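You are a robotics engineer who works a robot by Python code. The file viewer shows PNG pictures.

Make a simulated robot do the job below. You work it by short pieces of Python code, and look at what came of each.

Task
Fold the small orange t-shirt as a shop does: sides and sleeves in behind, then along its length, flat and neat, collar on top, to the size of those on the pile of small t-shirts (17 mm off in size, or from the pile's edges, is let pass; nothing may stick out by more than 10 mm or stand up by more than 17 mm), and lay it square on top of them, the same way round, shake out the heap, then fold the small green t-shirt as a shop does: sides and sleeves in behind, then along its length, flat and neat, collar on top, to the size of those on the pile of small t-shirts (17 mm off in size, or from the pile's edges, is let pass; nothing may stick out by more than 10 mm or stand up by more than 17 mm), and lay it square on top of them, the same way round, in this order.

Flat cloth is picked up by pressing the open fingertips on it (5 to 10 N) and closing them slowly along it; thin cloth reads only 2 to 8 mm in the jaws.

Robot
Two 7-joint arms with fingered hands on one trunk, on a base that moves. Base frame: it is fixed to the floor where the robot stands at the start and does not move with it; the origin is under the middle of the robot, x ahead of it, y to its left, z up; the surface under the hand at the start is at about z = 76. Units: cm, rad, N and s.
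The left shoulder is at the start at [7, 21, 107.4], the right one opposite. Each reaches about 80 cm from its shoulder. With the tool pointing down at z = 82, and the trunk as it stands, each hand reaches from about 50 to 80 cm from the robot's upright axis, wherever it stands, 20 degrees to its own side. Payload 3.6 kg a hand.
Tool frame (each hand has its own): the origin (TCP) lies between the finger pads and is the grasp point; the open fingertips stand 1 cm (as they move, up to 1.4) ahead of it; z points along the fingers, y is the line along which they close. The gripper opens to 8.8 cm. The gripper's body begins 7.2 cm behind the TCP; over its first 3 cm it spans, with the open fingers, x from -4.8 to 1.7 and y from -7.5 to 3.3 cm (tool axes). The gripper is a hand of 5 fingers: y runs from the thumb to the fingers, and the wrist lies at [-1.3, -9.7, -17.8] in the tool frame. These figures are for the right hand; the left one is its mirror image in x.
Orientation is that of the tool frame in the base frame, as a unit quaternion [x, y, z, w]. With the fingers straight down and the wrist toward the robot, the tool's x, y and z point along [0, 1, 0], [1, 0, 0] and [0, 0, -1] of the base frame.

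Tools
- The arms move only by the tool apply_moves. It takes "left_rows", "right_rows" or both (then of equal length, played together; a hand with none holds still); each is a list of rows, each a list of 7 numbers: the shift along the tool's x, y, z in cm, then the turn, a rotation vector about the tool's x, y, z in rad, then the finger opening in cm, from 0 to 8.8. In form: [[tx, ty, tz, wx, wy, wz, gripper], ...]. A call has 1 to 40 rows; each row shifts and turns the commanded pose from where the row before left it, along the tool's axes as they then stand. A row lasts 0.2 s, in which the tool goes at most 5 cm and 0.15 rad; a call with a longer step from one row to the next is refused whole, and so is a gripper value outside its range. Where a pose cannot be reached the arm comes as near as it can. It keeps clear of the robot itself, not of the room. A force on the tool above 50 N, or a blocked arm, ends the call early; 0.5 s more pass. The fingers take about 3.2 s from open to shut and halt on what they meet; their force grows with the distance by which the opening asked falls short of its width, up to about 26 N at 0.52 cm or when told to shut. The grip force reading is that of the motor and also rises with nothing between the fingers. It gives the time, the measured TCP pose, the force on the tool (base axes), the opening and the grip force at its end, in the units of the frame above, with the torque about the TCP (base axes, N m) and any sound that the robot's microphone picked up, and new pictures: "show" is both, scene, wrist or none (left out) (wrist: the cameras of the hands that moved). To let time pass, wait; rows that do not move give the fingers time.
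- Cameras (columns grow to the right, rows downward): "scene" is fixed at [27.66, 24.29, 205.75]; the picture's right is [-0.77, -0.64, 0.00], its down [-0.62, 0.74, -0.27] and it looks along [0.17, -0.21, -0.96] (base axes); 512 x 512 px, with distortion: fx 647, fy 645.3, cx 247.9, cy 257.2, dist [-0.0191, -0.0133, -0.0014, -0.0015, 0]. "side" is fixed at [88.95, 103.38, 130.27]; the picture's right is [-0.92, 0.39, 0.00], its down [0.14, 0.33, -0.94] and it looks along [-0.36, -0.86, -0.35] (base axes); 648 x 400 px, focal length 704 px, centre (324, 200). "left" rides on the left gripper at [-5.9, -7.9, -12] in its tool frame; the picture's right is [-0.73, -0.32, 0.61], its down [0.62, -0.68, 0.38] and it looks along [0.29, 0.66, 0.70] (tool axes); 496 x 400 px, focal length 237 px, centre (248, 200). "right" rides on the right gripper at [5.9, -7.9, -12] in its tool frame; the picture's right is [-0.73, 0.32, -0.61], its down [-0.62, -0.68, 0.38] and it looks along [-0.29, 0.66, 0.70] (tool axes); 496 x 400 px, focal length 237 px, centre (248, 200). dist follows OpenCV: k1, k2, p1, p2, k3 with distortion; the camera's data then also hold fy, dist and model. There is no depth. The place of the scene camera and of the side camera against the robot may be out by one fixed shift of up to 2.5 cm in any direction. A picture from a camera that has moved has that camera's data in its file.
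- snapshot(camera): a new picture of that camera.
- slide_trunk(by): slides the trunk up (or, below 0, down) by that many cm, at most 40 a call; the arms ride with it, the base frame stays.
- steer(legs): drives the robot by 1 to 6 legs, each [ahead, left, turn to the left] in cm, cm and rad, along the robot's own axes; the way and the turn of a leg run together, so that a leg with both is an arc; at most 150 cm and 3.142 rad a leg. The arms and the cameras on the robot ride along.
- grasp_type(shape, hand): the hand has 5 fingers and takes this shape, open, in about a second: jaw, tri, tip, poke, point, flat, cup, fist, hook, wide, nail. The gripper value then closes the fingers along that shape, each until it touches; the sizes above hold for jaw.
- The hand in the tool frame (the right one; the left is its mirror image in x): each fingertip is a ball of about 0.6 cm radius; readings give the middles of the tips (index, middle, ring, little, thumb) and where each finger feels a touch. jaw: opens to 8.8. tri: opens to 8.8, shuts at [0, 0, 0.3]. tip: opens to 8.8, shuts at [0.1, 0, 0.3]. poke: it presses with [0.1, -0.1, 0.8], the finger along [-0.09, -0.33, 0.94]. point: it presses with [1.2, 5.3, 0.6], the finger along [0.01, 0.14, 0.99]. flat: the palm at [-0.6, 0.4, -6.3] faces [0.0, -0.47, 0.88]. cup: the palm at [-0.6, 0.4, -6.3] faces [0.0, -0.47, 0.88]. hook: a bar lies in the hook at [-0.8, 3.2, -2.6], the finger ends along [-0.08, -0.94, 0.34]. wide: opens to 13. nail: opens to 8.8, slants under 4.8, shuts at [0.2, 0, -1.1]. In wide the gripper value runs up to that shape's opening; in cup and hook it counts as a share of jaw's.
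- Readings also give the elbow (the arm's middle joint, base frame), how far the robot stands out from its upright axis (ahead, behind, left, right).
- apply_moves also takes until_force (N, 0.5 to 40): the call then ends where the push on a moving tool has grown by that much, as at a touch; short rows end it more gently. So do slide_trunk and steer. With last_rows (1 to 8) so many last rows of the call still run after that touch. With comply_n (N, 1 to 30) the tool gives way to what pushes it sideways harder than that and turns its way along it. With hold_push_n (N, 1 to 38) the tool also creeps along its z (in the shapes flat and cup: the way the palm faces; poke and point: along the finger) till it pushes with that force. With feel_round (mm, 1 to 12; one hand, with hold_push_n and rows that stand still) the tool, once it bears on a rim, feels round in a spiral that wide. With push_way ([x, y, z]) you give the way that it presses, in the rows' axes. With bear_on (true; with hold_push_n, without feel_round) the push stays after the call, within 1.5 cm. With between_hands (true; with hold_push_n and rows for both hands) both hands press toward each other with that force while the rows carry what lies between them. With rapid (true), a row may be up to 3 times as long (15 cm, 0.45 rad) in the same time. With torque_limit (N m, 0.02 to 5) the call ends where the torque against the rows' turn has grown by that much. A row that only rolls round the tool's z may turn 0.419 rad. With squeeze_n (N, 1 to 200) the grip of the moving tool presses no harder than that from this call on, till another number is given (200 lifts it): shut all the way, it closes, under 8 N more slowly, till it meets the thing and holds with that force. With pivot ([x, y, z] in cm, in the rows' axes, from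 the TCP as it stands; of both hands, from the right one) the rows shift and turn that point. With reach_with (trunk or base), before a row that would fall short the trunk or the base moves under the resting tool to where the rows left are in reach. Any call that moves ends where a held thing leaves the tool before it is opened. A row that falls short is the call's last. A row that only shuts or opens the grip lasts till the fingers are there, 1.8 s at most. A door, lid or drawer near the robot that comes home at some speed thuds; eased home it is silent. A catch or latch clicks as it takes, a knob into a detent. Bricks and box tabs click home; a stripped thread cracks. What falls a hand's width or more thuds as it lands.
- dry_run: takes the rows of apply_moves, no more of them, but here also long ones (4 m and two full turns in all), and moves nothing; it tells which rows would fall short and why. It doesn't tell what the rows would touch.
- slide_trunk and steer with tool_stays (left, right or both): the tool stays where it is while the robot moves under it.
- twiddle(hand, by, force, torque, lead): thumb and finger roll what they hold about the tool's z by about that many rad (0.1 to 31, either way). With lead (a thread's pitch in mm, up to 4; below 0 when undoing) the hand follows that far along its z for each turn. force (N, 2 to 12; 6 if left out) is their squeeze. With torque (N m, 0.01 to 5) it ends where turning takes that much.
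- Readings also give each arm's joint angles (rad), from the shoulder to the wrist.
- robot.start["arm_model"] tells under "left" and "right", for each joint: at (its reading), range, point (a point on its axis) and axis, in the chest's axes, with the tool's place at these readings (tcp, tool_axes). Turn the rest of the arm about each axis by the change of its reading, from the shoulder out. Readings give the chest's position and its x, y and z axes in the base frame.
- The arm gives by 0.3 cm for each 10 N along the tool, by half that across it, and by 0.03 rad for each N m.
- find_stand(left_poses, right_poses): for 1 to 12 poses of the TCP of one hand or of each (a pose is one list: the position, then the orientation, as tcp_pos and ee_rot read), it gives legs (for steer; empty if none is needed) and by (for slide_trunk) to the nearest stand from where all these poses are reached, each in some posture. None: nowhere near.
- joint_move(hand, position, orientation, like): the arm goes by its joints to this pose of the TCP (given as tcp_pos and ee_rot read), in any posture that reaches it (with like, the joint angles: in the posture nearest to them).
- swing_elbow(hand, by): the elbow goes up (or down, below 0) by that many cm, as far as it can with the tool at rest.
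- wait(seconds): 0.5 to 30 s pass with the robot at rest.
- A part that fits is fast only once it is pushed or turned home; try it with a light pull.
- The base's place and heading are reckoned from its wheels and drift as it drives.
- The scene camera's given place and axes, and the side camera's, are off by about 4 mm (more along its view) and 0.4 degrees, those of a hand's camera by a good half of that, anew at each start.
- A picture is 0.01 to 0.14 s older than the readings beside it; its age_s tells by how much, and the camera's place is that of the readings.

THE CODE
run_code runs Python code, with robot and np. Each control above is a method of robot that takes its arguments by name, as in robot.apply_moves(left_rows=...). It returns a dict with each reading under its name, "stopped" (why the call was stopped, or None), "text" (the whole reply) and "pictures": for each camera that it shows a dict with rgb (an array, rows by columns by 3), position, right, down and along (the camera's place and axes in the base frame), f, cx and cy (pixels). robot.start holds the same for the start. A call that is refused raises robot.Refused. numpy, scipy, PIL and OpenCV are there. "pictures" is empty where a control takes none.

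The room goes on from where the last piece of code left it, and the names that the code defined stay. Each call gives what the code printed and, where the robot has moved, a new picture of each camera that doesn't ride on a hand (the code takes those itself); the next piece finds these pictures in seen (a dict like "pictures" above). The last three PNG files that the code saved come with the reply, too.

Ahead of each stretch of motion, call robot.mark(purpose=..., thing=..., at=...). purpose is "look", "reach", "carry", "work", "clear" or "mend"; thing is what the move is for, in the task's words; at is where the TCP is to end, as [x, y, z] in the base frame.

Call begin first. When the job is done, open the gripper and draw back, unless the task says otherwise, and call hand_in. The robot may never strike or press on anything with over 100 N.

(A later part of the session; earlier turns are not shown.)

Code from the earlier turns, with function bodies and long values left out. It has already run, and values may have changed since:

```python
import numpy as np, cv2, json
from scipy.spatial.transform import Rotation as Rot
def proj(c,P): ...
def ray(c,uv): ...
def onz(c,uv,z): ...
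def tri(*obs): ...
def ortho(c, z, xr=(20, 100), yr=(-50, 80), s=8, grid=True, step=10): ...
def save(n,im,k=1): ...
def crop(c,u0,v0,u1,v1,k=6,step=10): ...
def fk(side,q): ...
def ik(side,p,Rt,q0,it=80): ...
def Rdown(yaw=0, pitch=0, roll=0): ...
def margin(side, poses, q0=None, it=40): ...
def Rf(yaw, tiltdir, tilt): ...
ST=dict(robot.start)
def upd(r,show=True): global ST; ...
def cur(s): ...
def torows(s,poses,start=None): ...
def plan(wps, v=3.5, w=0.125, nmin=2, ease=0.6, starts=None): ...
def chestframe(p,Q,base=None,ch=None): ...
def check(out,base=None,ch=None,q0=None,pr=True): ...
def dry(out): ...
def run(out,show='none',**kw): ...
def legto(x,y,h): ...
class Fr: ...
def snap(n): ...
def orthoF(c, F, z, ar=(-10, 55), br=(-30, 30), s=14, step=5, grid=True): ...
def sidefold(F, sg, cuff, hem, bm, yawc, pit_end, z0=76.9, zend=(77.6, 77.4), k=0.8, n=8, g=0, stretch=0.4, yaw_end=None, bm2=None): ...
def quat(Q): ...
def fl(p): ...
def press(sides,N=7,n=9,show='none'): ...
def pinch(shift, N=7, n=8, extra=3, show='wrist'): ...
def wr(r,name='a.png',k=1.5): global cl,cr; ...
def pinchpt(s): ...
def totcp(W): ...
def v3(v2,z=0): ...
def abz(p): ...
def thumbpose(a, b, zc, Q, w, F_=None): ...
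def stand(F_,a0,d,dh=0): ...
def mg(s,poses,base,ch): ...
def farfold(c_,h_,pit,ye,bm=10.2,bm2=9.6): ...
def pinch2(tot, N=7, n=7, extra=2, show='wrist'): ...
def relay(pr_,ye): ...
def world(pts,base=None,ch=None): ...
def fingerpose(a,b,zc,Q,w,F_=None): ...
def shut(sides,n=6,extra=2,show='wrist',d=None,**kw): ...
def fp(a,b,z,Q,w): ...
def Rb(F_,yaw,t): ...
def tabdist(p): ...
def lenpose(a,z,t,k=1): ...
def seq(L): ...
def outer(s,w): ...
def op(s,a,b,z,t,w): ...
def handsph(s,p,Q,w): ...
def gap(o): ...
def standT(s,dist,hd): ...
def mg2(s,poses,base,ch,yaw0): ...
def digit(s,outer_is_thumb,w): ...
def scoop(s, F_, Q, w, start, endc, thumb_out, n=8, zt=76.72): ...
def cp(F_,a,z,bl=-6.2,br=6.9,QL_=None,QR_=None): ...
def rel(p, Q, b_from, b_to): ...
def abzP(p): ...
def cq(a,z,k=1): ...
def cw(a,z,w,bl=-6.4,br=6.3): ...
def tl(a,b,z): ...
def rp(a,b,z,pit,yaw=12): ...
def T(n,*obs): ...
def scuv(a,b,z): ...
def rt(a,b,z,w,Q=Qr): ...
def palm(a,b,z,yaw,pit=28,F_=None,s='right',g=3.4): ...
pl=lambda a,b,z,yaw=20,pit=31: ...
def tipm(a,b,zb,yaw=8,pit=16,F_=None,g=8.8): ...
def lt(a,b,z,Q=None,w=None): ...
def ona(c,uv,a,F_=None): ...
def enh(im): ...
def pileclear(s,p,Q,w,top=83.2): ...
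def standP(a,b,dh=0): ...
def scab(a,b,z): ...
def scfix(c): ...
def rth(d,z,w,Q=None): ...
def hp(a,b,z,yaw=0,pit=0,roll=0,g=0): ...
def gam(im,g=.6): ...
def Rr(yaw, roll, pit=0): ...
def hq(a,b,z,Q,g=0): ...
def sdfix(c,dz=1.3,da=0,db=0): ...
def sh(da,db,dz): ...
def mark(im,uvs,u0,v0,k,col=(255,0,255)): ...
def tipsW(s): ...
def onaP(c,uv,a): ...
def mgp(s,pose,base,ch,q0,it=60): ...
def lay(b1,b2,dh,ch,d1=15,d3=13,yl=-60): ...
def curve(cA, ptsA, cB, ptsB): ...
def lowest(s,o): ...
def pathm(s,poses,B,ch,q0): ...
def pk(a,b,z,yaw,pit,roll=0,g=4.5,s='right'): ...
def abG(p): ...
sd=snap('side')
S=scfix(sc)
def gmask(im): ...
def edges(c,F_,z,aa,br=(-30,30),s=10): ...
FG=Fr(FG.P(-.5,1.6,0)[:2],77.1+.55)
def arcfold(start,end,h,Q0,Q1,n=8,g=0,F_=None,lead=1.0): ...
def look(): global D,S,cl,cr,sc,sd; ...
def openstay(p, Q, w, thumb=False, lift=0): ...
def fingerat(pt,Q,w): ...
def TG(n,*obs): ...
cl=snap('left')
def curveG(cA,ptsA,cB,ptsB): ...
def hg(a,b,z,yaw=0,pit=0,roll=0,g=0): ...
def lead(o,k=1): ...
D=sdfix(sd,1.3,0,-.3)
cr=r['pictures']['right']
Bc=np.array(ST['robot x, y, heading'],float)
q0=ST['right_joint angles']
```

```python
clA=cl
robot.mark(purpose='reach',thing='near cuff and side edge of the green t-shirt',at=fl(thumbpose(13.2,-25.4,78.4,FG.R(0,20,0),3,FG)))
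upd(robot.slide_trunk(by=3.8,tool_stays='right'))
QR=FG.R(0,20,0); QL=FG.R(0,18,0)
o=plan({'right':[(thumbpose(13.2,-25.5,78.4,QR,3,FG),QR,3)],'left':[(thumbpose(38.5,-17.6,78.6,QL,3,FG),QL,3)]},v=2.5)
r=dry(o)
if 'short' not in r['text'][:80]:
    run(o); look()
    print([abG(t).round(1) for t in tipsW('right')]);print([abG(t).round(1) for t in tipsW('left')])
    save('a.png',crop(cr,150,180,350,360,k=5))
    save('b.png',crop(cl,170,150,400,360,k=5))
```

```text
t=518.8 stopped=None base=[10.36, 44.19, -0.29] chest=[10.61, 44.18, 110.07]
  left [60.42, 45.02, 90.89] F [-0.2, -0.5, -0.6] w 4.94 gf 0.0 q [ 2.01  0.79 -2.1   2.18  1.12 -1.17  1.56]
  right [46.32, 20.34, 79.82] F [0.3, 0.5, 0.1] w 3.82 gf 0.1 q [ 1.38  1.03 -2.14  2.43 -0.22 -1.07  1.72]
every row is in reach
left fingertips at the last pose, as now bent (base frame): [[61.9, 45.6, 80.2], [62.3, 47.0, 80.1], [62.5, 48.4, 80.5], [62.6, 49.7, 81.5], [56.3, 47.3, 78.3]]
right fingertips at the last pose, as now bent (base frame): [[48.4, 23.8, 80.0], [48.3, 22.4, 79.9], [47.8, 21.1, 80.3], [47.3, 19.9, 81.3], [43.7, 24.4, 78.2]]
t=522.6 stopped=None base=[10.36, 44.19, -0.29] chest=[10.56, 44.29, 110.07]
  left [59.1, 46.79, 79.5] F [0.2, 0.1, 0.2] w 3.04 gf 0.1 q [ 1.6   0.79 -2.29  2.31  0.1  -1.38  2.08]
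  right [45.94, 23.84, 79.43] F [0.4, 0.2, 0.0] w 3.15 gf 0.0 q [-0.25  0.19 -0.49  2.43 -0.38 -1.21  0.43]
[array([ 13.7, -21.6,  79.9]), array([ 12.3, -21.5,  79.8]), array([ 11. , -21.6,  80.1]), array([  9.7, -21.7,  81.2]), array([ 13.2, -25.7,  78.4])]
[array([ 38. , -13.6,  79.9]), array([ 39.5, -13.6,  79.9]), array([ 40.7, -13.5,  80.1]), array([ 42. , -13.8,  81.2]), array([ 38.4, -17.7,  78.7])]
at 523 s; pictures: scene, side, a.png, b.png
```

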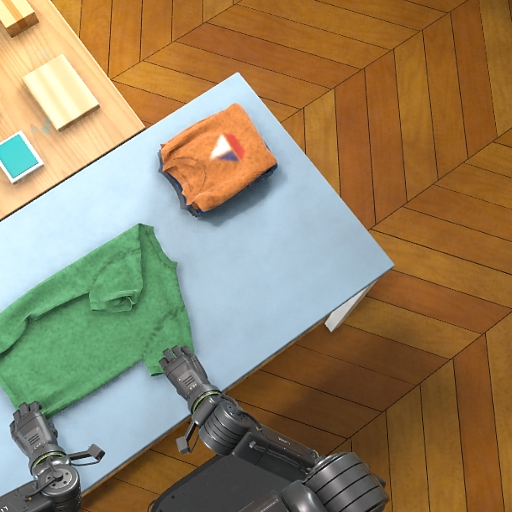

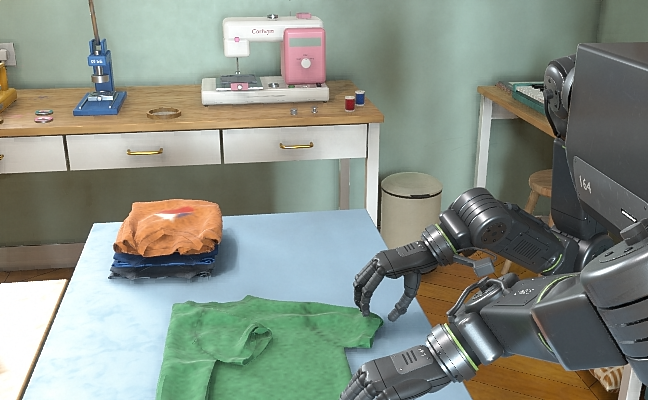

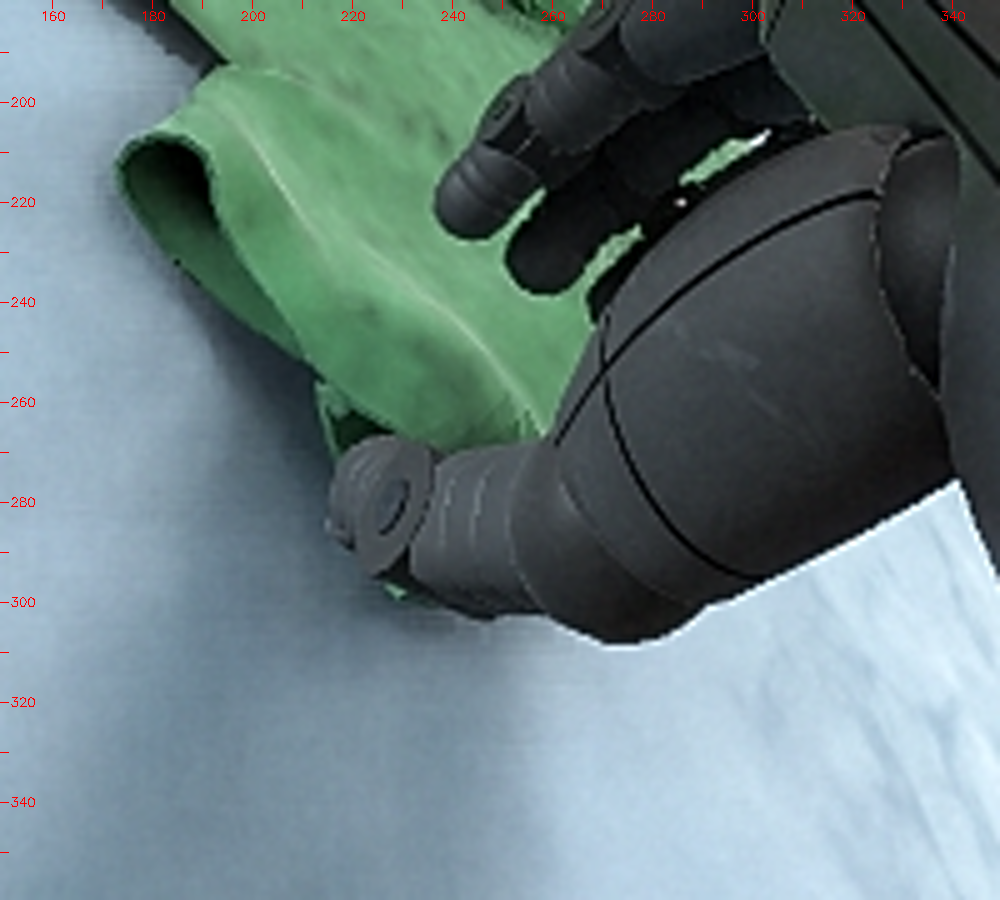

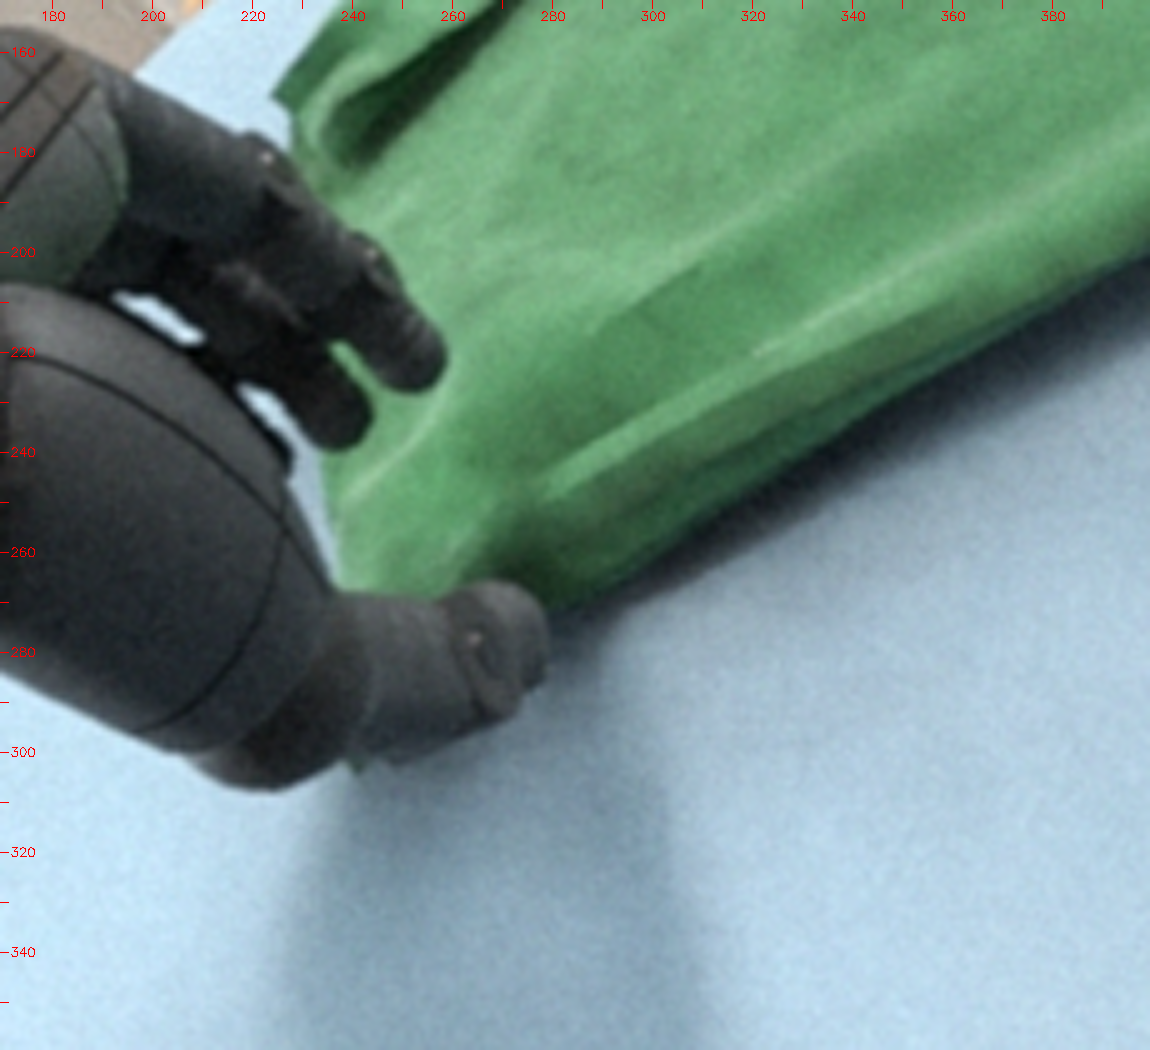

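```python
TG('crest end',(cl,(279,248)),(clA,(295,280)))
curveG(cl,[(285,271),(310,255),(340,237)],clA,[(277,312),(290,303),(300,296),(315,289),(329,284)])
for uv in [(285,271),(310,255),(340,237)]: print(abG(onz(cl,uv,76.2)).round(1))
print(abG(np.array(ST['right_elbow'])),abG(np.array(ST['left_elbow'])), abzP(np.array(ST['right_elbow'])))
save('a.png',orthoF(S,FG,77.0,(-5,45),(-30,12),s=18))
TG('ridge',(cr,(213,255)),(S,(179,370.5)))
```

```text
crest end [ 38.81 -14.26  76.93] [0.62 0.62]
(285, 271) [ 38.6 -15.8  76.1] 0.01
(310, 255) [ 36.6 -16.2  76.5] 0.25
(340, 237) [ 35.3 -16.7  77.5] 1.33
[ 38.6 -15.8  76.2]
[ 36.4 -15.9  76.2]
[ 34.1 -16.1  76.2]
[  0.09 -62.44  80.  ] [ 64.67 -29.8  108.8 ] [ 26.51 -71.21  80.  ]
ridge [ 13.27 -23.49  77.04] [0.56 0.56]
at 523 s; pictures: a.png
```

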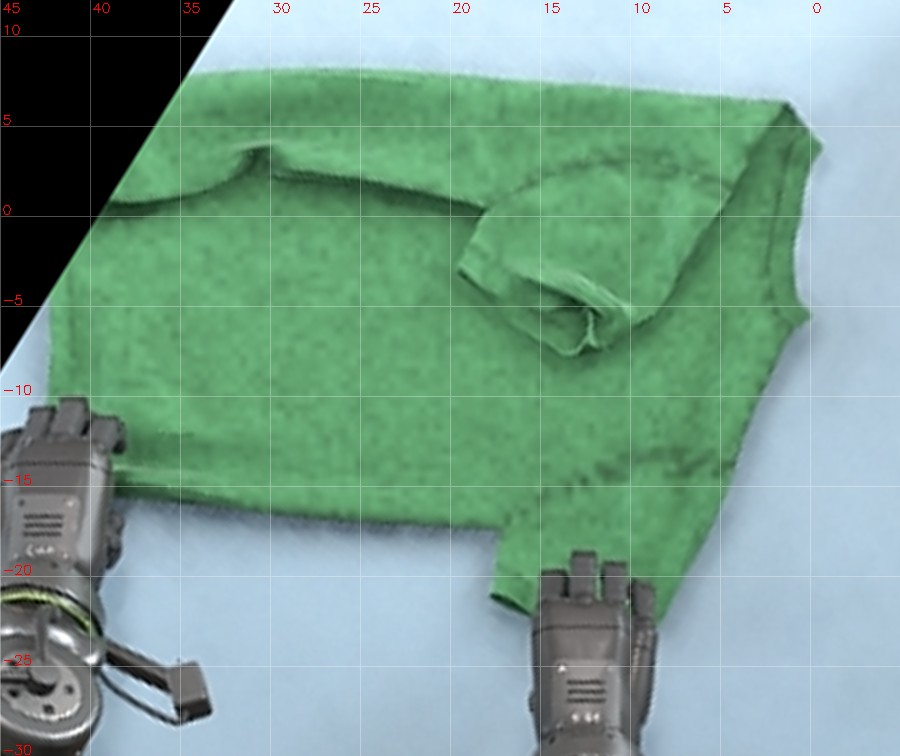

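```python
QR=FG.R(0,15,0); QL=FG.R(0,7,0)
pR,LR=scoop('right',FG,QR,3,(12.9,-25.0),(12.9,-23.2,77.35),True,n=7,zt=76.85)
pL,LL=scoop('left',FG,QL,3,(38.6,-17.0),(38.6,-14.7,77.1),True,n=7,zt=76.85)
o1=plan({'right':[(pR,QR,3)],'left':[(pL,QL,3)]},v=.8)
o2={'right':LR,'left':LL}
aR=arcfold((12.9,-23.2,77.35),(12.9,3.0,79.8),11,QR,FG.R(0,-12,0)); aL=arcfold((38.6,-14.7,77.1),(38.6,-3.6,78.6),4.2,QL,FG.R(0,-15,0))
o3=plan({'right':aR,'left':aL},v=2.6,starts={'right':LR[-1][:2],'left':LL[-1][:2]})
oo={s:o1[s]+o2[s][:7]+o3[s] for s in o1}; print(len(oo['left']))
dry(oo); check(oo)
for s in oo:
    print(s,[ (abG(p+Q@digit(s,True,g)).round(1).tolist(),abG(p+Q@digit(s,False,g)).round(1).tolist()) for p,Q,g in o2[s][:7:2]])
```

```text
33
right hand would fall short: row 19, 20, 21, 22, 23, 24, 25, 26, 27, 28, 29, 30 (row 19: the arm would meet the robot's body; short by 1.4 cm and 0.017 rad; another posture of the arm reaches the last pose; with reach_with the robot looks for a place from which the rows are in reach)
left fingertips at the last pose, as now bent (base frame): [[72.2, 43.5, 77.9], [72.5, 44.9, 77.9], [72.9, 46.2, 78.2], [73.5, 47.3, 79.2], [68.3, 44.9, 79.1]]
right fingertips at the last pose, as now bent (base frame): [[73.4, 18.0, 79.1], [73.1, 16.7, 79.1], [72.9, 15.3, 79.3], [73.0, 13.9, 80.3], [69.1, 18.5, 80.1]]
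right 33 min margin -14.26 at 23 end q [ 0.89 -0.38  0.28  1.   -0.44 -1.39 -0.09]
left 33 min margin 0.04 at 0 end q [ 1.5   0.67 -1.84  1.54  1.16 -1.06  1.11]
right [([12.9, -24.9, 76.8], [12.9, -21.2, 77.7]), ([12.9, -24.6, 76.7], [12.9, -21.8, 77.4]), ([12.9, -24.3, 76.7], [12.9, -22.3, 77.2]), ([12.9, -24.3, 76.8], [12.9, -23.1, 77.0])]
left [([38.6, -16.8, 76.8], [38.6, -13.0, 77.2]), ([38.6, -16.4, 76.7], [38.6, -13.4, 77.0]), ([38.6, -15.9, 76.7], [38.6, -13.9, 76.9]), ([38.6, -15.9, 76.7], [38.6, -14.7, 76.8])]
at 523 s; pictures: scene, side
```

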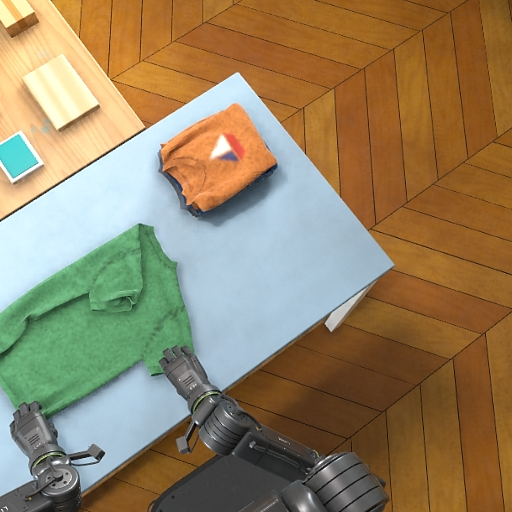

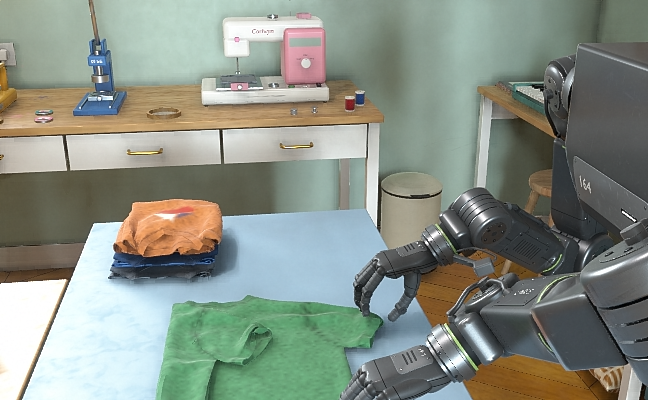

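```python
r=upd(robot.swing_elbow(hand='right',by=22)); print(r['text'][:200]); print(ST['right_elbow'])
QR=FG.R(8,15,0)
pR,LR=scoop('right',FG,QR,3,(12.8,-25.0),(13.0,-23.2,77.4),True,n=7,zt=76.85)
o1=plan({'right':[(pR,QR,3)],'left':[(pL,QL,3)]},v=.8)
o2={'right':LR,'left':LL}
aR=arcfold((13,-23.2,77.4),(13,3.0,79.8),11,QR,FG.R(0,-12,0))
o3=plan({'right':aR,'left':aL},v=2.6,starts={'right':LR[-1][:2],'left':LL[-1][:2]})
oo={s:o1[s]+o2[s][:7]+o3[s] for s in o1}; print(len(oo['left']))
dry(oo); check(oo)
```

```text
t=524.0 stopped=None base=[10.36, 44.19, -0.29] chest=[10.58, 44.24, 110.13]
  left [59.07, 46.75, 79.51] F [0.3, -0.2, -0.4] w 3.04 gf 0.0 q [ 1.6   0.79 -2.29  2.31  0.1  -1.38  2.08]
  right [45.95, 23.89, 79.38] F [0.3, -0.1, -0.2] w 3.15 gf 0.2 q [ 0.12  0.61 -0.88  2.43 -0.35 -1.41  0.98]
clock: 524.0
left_tcp_pos: [59.07, 46.75, 79.51]
left_ee_rot: [0.769, 0.619, 0.095, 0.126]
left_force: [0.3, -0.2, -0.4]
left_moment: [0.01, 0.0, 0.06]
left_width: 3.04
left_finger_force: 0.0
left_sha
[11.5, 5.6, 84.1]
33
right hand would fall short: row 18, 19, 20, 21, 22, 23, 24, 25, 26, 27, 28, 29, 30 (row 18: joint 6 at its end (1 is at the shoulder); short by 0.9 cm and 0.0 rad; another posture of the arm reaches the last pose; with reach_with the robot looks for a place from which the rows are in reach)
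left fingertips at the last pose, as now bent (base frame): [[72.2, 43.6, 77.9], [72.5, 45.0, 77.9], [73.0, 46.3, 78.2], [73.6, 47.4, 79.1], [68.4, 44.9, 79.1]]
right fingertips at the last pose, as now bent (base frame): [[73.4, 18.1, 79.2], [73.1, 16.7, 79.1], [72.9, 15.3, 79.3], [73.1, 14.0, 80.3], [69.1, 18.5, 80.2]]
right 33 min margin -14.87 at 23 end q [ 0.89 -0.38  0.27  1.   -0.43 -1.39 -0.08]
left 33 min margin 0.04 at 0 end q [ 1.49  0.67 -1.83  1.54  1.16 -1.06  1.11]
at 524 s; pictures: scene, side
```

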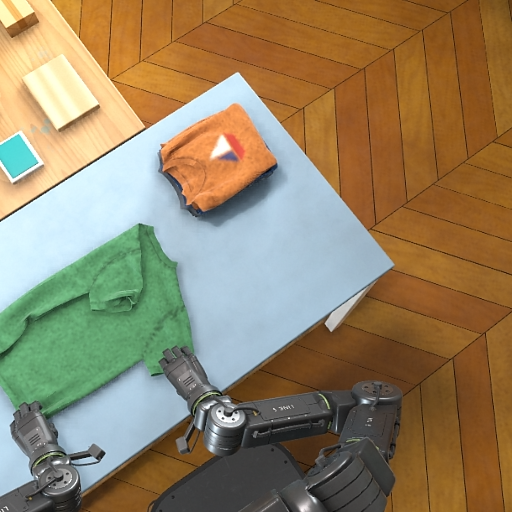

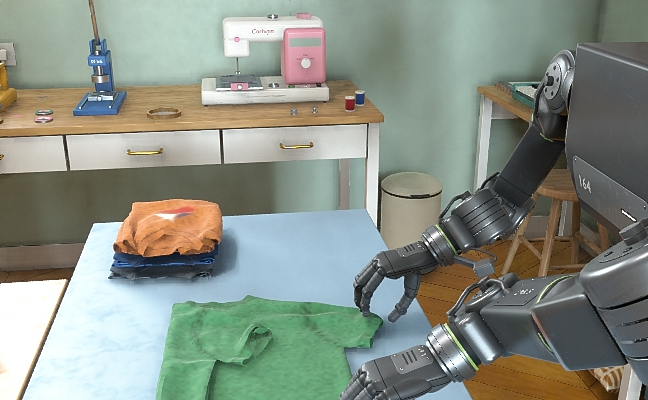

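```python
def swingtrace(side,p,Q,q0,n=60):
    pc,Qc=chestframe(p,Q); q=np.array(q0,float); L=[]
    def conv(q):
        for k in range(30):
            x,Rm,pts,axs=fk(side,q); e=np.r_[(pc-x)/30,Rot.from_matrix(Qc@Rm.T).as_rotvec()]
            J=np.vstack([np.cross(axs,x-pts).T/30,axs.T]); dq=np.linalg.pinv(J)@e; q=q+dq*min(1,.2/max(1e-9,abs(dq).max()))
        return q,J,pts
    q,J,pts=conv(q)
    for i in range(n):
        nv=np.linalg.svd(J)[2][-1]; nv*=np.sign(nv[0]); L.append((pts[3][2]+ST['chest position'][2],q.copy())); q,J,pts=conv(q+.08*nv)
        if q[0]>1.6: break
    return L
for yaw,pit,roll in ((0,20,0),(8,15,0),(20,20,0),(30,20,0),(20,25,0),(8,28,0),(10,20,-15),(10,20,15)):
    Q=FG.R(yaw,pit,roll); L=swingtrace('right',thumbpose(12.8,-25.3,78.4,Q,3,FG),Q,ST['right_joint angles'])
    print(yaw,pit,roll,'q4 %.2f'%L[0][1][3],[(round(z),round(q[5],2)) for z,q in L[::4]])
```

```text
0 20 0 q4 2.43 [(84, np.float64(-1.4)), (87, np.float64(-1.45)), (90, np.float64(-1.49)), (92, np.float64(-1.53)), (95, np.float64(-1.55)), (98, np.float64(-1.58)), (101, np.float64(-1.59)), (105, np.float64(-1.6)), (109, np.float64(-1.6))]
8 15 0 q4 2.42 [(86, np.float64(-1.35)), (89, np.float64(-1.36)), (91, np.float64(-1.37)), (94, np.float64(-1.37)), (97, np.float64(-1.38)), (100, np.float64(-1.38)), (103, np.float64(-1.38)), (107, np.float64(-1.37))]
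20 20 0 q4 2.43 [(89, np.float64(-1.06)), (91, np.float64(-1.06)), (94, np.float64(-1.07)), (96, np.float64(-1.08)), (99, np.float64(-1.09)), (101, np.float64(-1.11)), (104, np.float64(-1.13)), (107, np.float64(-1.16))]
30 20 0 q4 2.40 [(91, np.float64(-0.87)), (94, np.float64(-0.86)), (96, np.float64(-0.85)), (98, np.float64(-0.85)), (100, np.float64(-0.86)), (103, np.float64(-0.87)), (105, np.float64(-0.88)), (108, np.float64(-0.91))]
20 25 0 q4 2.43 [(89, np.float64(-0.96)), (91, np.float64(-0.98)), (94, np.float64(-1.01)), (96, np.float64(-1.04)), (98, np.float64(-1.07)), (100, np.float64(-1.11)), (103, np.float64(-1.15)), (106, np.float64(-1.2))]
8 28 0 q4 2.43 [(86, np.float64(-1.14)), (89, np.float64(-1.2)), (91, np.float64(-1.26)), (93, np.float64(-1.31)), (96, np.float64(-1.37)), (98, np.float64(-1.42)), (101, np.float64(-1.47)), (104, np.float64(-1.53)), (107, np.float64(-1.58))]
10 20 -15 q4 2.40 [(84, np.float64(-1.5)), (87, np.float64(-1.57)), (89, np.float64(-1.62)), (92, np.float64(-1.66)), (95, np.float64(-1.7)), (99, np.float64(-1.72)), (102, np.float64(-1.73)), (106, np.float64(-1.73))]
10 20 15 q4 2.40 [(89, np.float64(-0.89)), (92, np.float64(-0.89)), (94, np.float64(-0.89)), (96, np.float64(-0.9)), (98, np.float64(-0.92)), (101, np.float64(-0.94)), (103, np.float64(-0.96)), (105, np.float64(-0.99)), (108, np.float64(-1.03))]
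at 524 s; pictures: none, as the robot has not moved
```

```python
QR=FG.R(12,16,7)
pp=thumbpose(12.7,-25.3,78.2,QR,3,FG)
L=swingtrace('right',pp,QR,ST['right_joint angles']); print([(round(z),float(round(q[5],2))) for z,q in L[::4]])
o=plan({'right':[(pp,QR,3)]},v=1); r=dry(o)
if 'short' not in r['text'][:80]:
    run(o); upd(robot.swing_elbow(hand='right',by=float(106-ST['right_elbow'][2]))); print(ST['right_elbow'])
    pR,LR=scoop('right',FG,QR,3,(12.7,-25.0),(13.0,-23.2,77.4),True,n=7,zt=76.85)
    o1=plan({'right':[(pR,QR,3)],'left':[(pL,QL,3)]},v=.8)
    o2={'right':LR,'left':LL}
    aR=arcfold((13,-23.2,77.4),(13,3.0,79.8),11,QR,FG.R(0,-12,0))
    o3=plan({'right':aR,'left':aL},v=2.6,starts={'right':LR[-1][:2],'left':LL[-1][:2]})
    oo={s:o1[s]+o2[s][:7]+o3[s] for s in o1}; print(len(oo['left']))
    dry(oo); check(oo)
```

```text
[(88, -1.11), (91, -1.1), (93, -1.1), (96, -1.09), (98, -1.1), (101, -1.1), (104, -1.11), (107, -1.12)]
every row is in reach
right fingertips at the last pose, as now bent (base frame): [[48.2, 24.1, 79.4], [48.2, 22.8, 79.2], [48.3, 21.3, 79.3], [48.3, 19.9, 80.2], [44.0, 23.7, 78.2]]
t=525.5 stopped=None base=[10.36, 44.19, -0.29] chest=[10.59, 44.21, 110.15]
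  left [59.08, 46.73, 79.51] F [0.4, -0.4, -0.2] w 3.04 gf 0.0 q [ 1.6   0.79 -2.29  2.3   0.1  -1.38  2.08]
  right [46.09, 23.58, 79.07] F [0.2, 0.8, 0.1] w 3.15 gf 0.0 q [ 0.12  0.78 -0.73  2.42  0.09 -1.11  0.88]
t=527.7 stopped=None base=[10.36, 44.19, -0.29] chest=[10.62, 44.19, 110.15]
  left [59.07, 46.72, 79.52] F [0.2, -0.3, 0.1] w 3.04 gf 0.1 q [ 1.6   0.79 -2.29  2.31  0.1  -1.39  2.08]
  right [46.12, 23.58, 79.07] F [0.6, 0.4, 0.4] w 3.15 gf 0.1 q [ 1.43  0.9  -2.17  2.42 -0.08 -1.11  1.87]
[24.5, -5.3, 105.5]
33
every row is in reach
left fingertips at the last pose, as now bent (base frame): [[72.2, 43.6, 77.9], [72.5, 45.0, 77.9], [73.0, 46.3, 78.2], [73.6, 47.4, 79.1], [68.4, 45.0, 79.1]]
right fingertips at the last pose, as now bent (base frame): [[73.4, 18.3, 79.2], [73.1, 16.9, 79.2], [73.0, 15.5, 79.3], [73.1, 14.1, 80.4], [69.1, 18.7, 80.2]]
right 33 min margin 0.06 at 18 end q [ 1.45  0.27 -1.74  1.    1.27 -1.01  0.79]
left 33 min margin 0.04 at 0 end q [ 1.49  0.67 -1.83  1.54  1.16 -1.06  1.11]
at 528 s; pictures: scene, side
```

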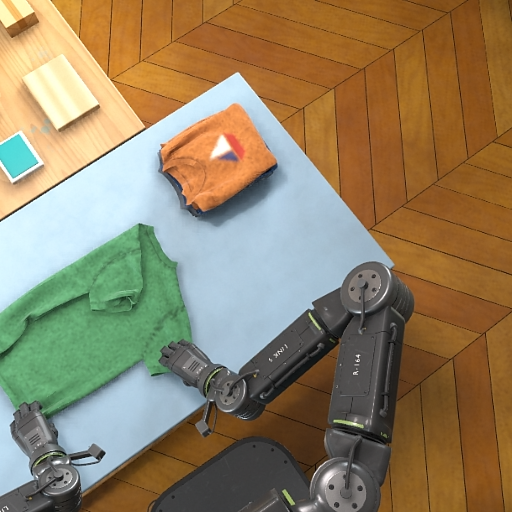

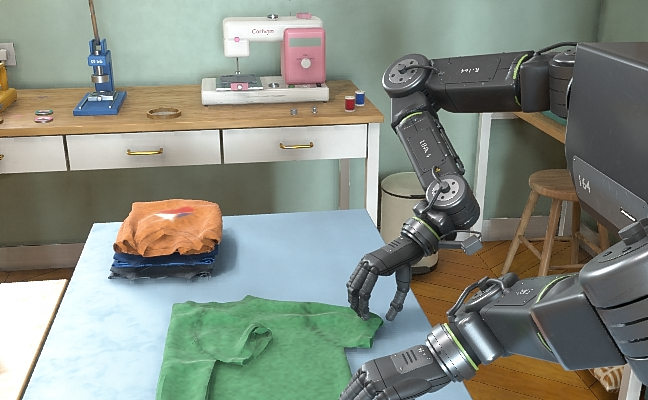

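```python
robot.mark(purpose='reach',thing='near cuff and side edge of the green t-shirt',at=fl(LR[-1][0]))
o={s:o1[s]+o2[s] for s in o1}
r=run(o); look()
print([abG(t).round(1) for t in tipsW('right')]);print([abG(t).round(1) for t in tipsW('left')])
print(ST.get('left_touch'),ST.get('right_touch'))
save('a.png',np.hstack([crop(cl,180,170,340,330,k=5),crop(cr,160,170,320,330,k=5)]))
save('b.png',crop(sd,300,260,420,380,k=7))
```

```text
t=531.5 stopped=None base=[10.36, 44.19, -0.29] chest=[10.61, 44.2, 110.15]
  left [59.52, 46.83, 77.06] F [0.4, -0.4, 0.9] w 0.42 gf 26.1 q [ 1.61  0.78 -2.25  2.2   0.34 -1.22  1.97]
  right [45.76, 23.52, 77.2] F [1.4, 0.4, 3.0] w 0.21 gf 25.6 q [ 1.36  0.9  -2.18  2.38 -0.16 -1.1   1.87]
[array([ 13.7, -23.3,  77.2]), array([ 12.1, -22.8,  77. ]), array([ 10.7, -23. ,  76.9]), array([  9.3, -22.9,  77.8]), array([ 13. , -23.2,  77.7])]
[array([ 38.1, -14.3,  76.9]), array([ 39.5, -14.5,  76.9]), array([ 40.9, -15. ,  77.1]), array([ 42. , -14.9,  78.1]), array([ 38.7, -15.1,  77.3])]
[[-0.67, 1.18, 1.02], [0.62, 0.85, 1.03], None, None, None] [None, None, None, None, [0.33, -3.39, 0.9]]
at 532 s; pictures: scene, side, a.png, b.png
```

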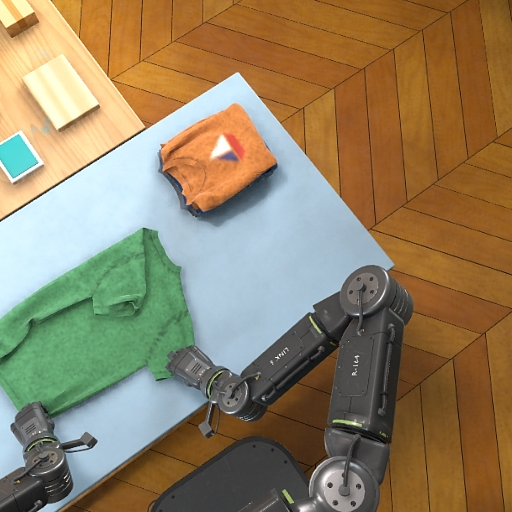

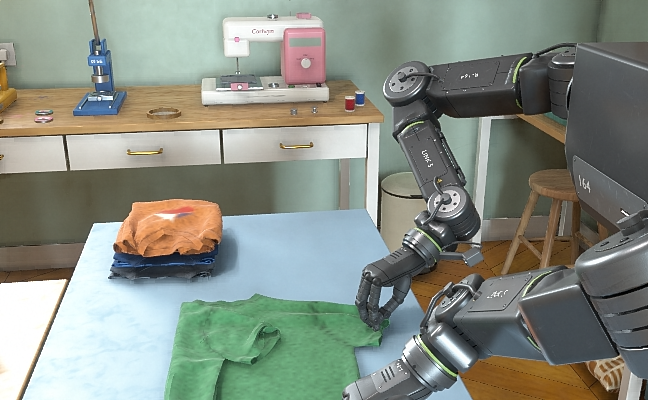

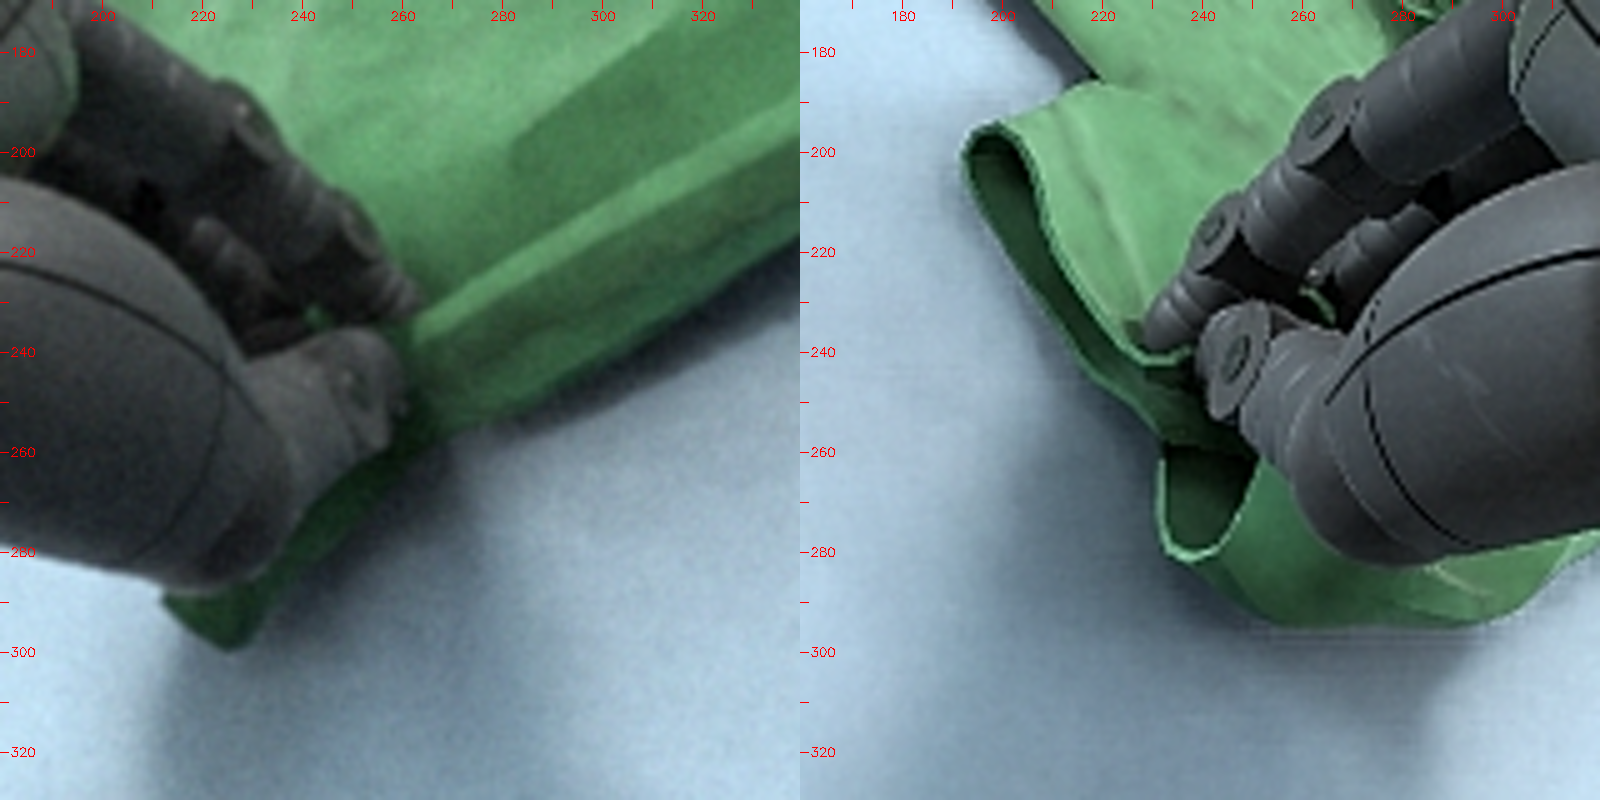

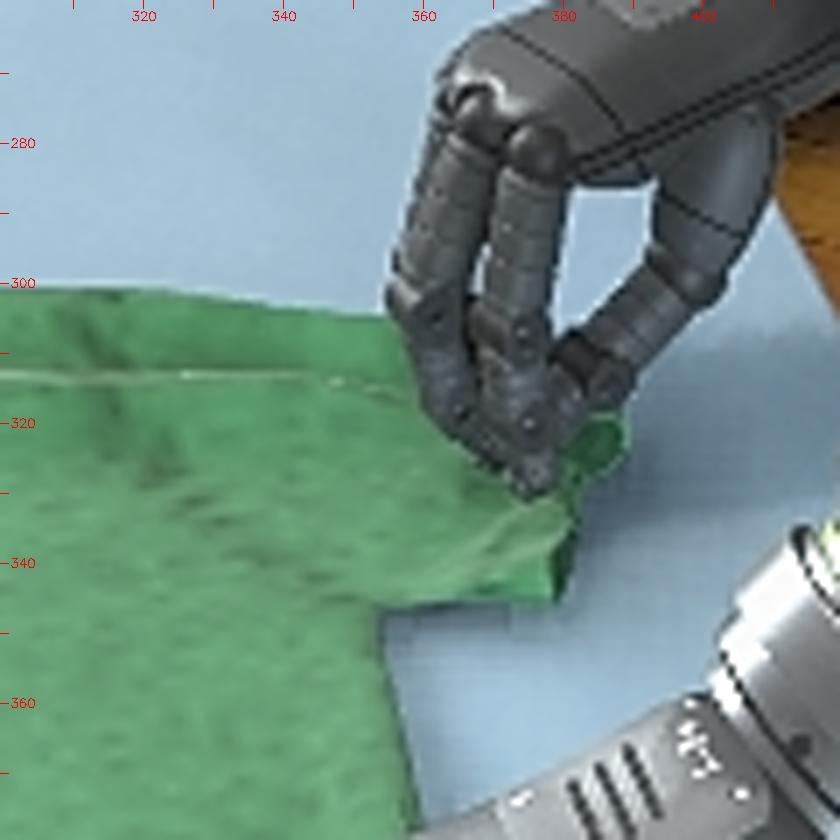

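```python
print([(a,float(n),float(f)) for a,n,f in edges(S,FG,77.0,(2,4,8,12,16,20,24,28,32))])
save('a.png',np.vstack([orthoF(S,FG,77.0,(-5,45),(-30,12),s=18),orthoF(cl,FG,77.0,(-5,45),(-20,12),s=18)]))
print(abG(pinchpt('right')),abG(pinchpt('left')))
```

```text
[(2, -9.9, 5.2), (4, -14.7, 5.4), (8, -21.1, 5.7), (12, -19.8, 6.2), (16, -23.2, 6.5), (20, -18.6, 6.9), (24, -18.1, 7.2), (28, -17.5, 7.3), (32, -16.8, 7.2)]
[ 13.01 -23.16  77.37] [ 38.6  -14.67  77.14]
at 532 s; pictures: a.png
```

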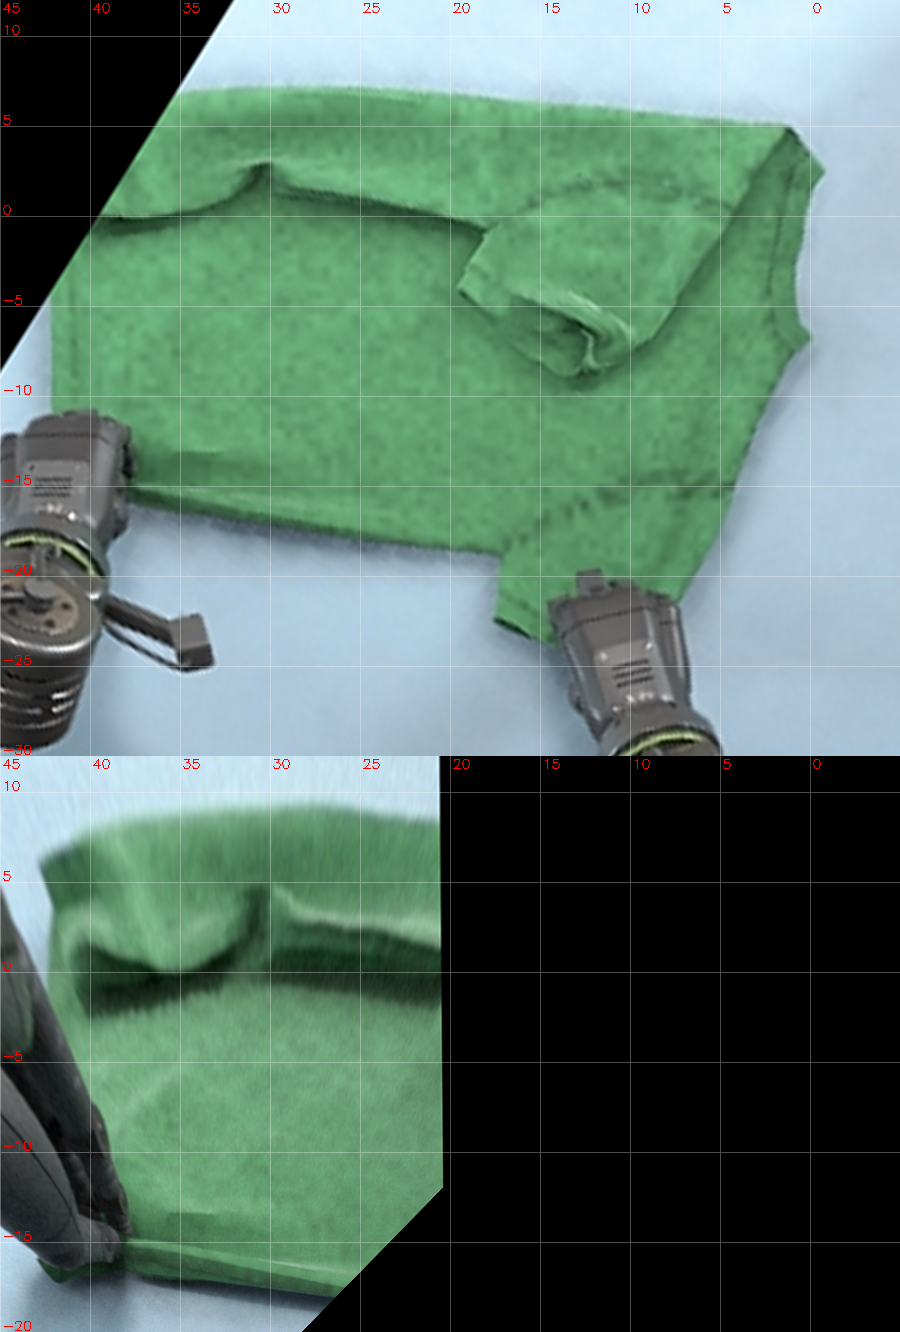

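```python
robot.mark(purpose='work',thing='near side and sleeve of the green t-shirt',at=fl(hg(11.8,0,80.5)[0]))
aR=arcfold((13,-23.16,77.37),(11.8,-0.3,81.0),10,QR,FG.R(0,-12,0)); aL=arcfold((38.6,-14.67,77.14),(38.3,-5.6,79.3),3.4,QL,FG.R(0,-15,0))
o=plan({'right':aR,'left':aL},v=2.3); r=dry(o)
if 'short' not in r['text'][:80]:
    run(o); look()
    print([(a,float(n),float(f)) for a,n,f in edges(S,FG,77.0,(2,4,8,12,16,20,24,28,32))])
    save('a.png',orthoF(S,FG,77.3,(-5,45),(-25,12),s=18))
    save('b.png',np.hstack([cl['rgb'],cr['rgb']]),1.7)
    save('c.png',crop(sd,140,220,400,400,k=4))
```

```text
every row is in reach
left fingertips at the last pose, as now bent (base frame): [[69.0, 43.9, 78.9], [69.2, 45.3, 79.0], [69.1, 46.8, 79.3], [69.8, 47.9, 80.2], [68.6, 44.6, 79.5]]
right fingertips at the last pose, as now bent (base frame): [[68.5, 18.0, 80.6], [68.2, 16.4, 80.6], [67.5, 15.3, 80.9], [67.5, 13.9, 81.9], [68.4, 17.4, 81.2]]
t=535.6 stopped=None base=[10.36, 44.19, -0.29] chest=[10.75, 44.19, 110.2]
  left [68.39, 44.65, 79.42] F [-1.3, 0.1, -0.3] w 0.39 gf 26.1 q [ 1.69  0.64 -2.1   1.65  1.24 -0.95  1.24]
  right [67.82, 17.53, 80.99] F [0.9, 0.1, 0.2] w 0.05 gf 26.0 q [ 1.62  0.38 -1.99  1.28  1.35 -0.93  0.98]
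[(2, -1.2, 5.1), (4, -11.2, 5.3), (8, -10.7, -5.7), (12, -10.5, -3.5), (16, -10.4, 6.5), (20, -10.4, 6.9), (24, -10.3, 7.2), (28, -10.2, 7.3), (32, -10.2, 7.2)]
at 536 s; pictures: scene, side, a.png, b.png, c.png
```

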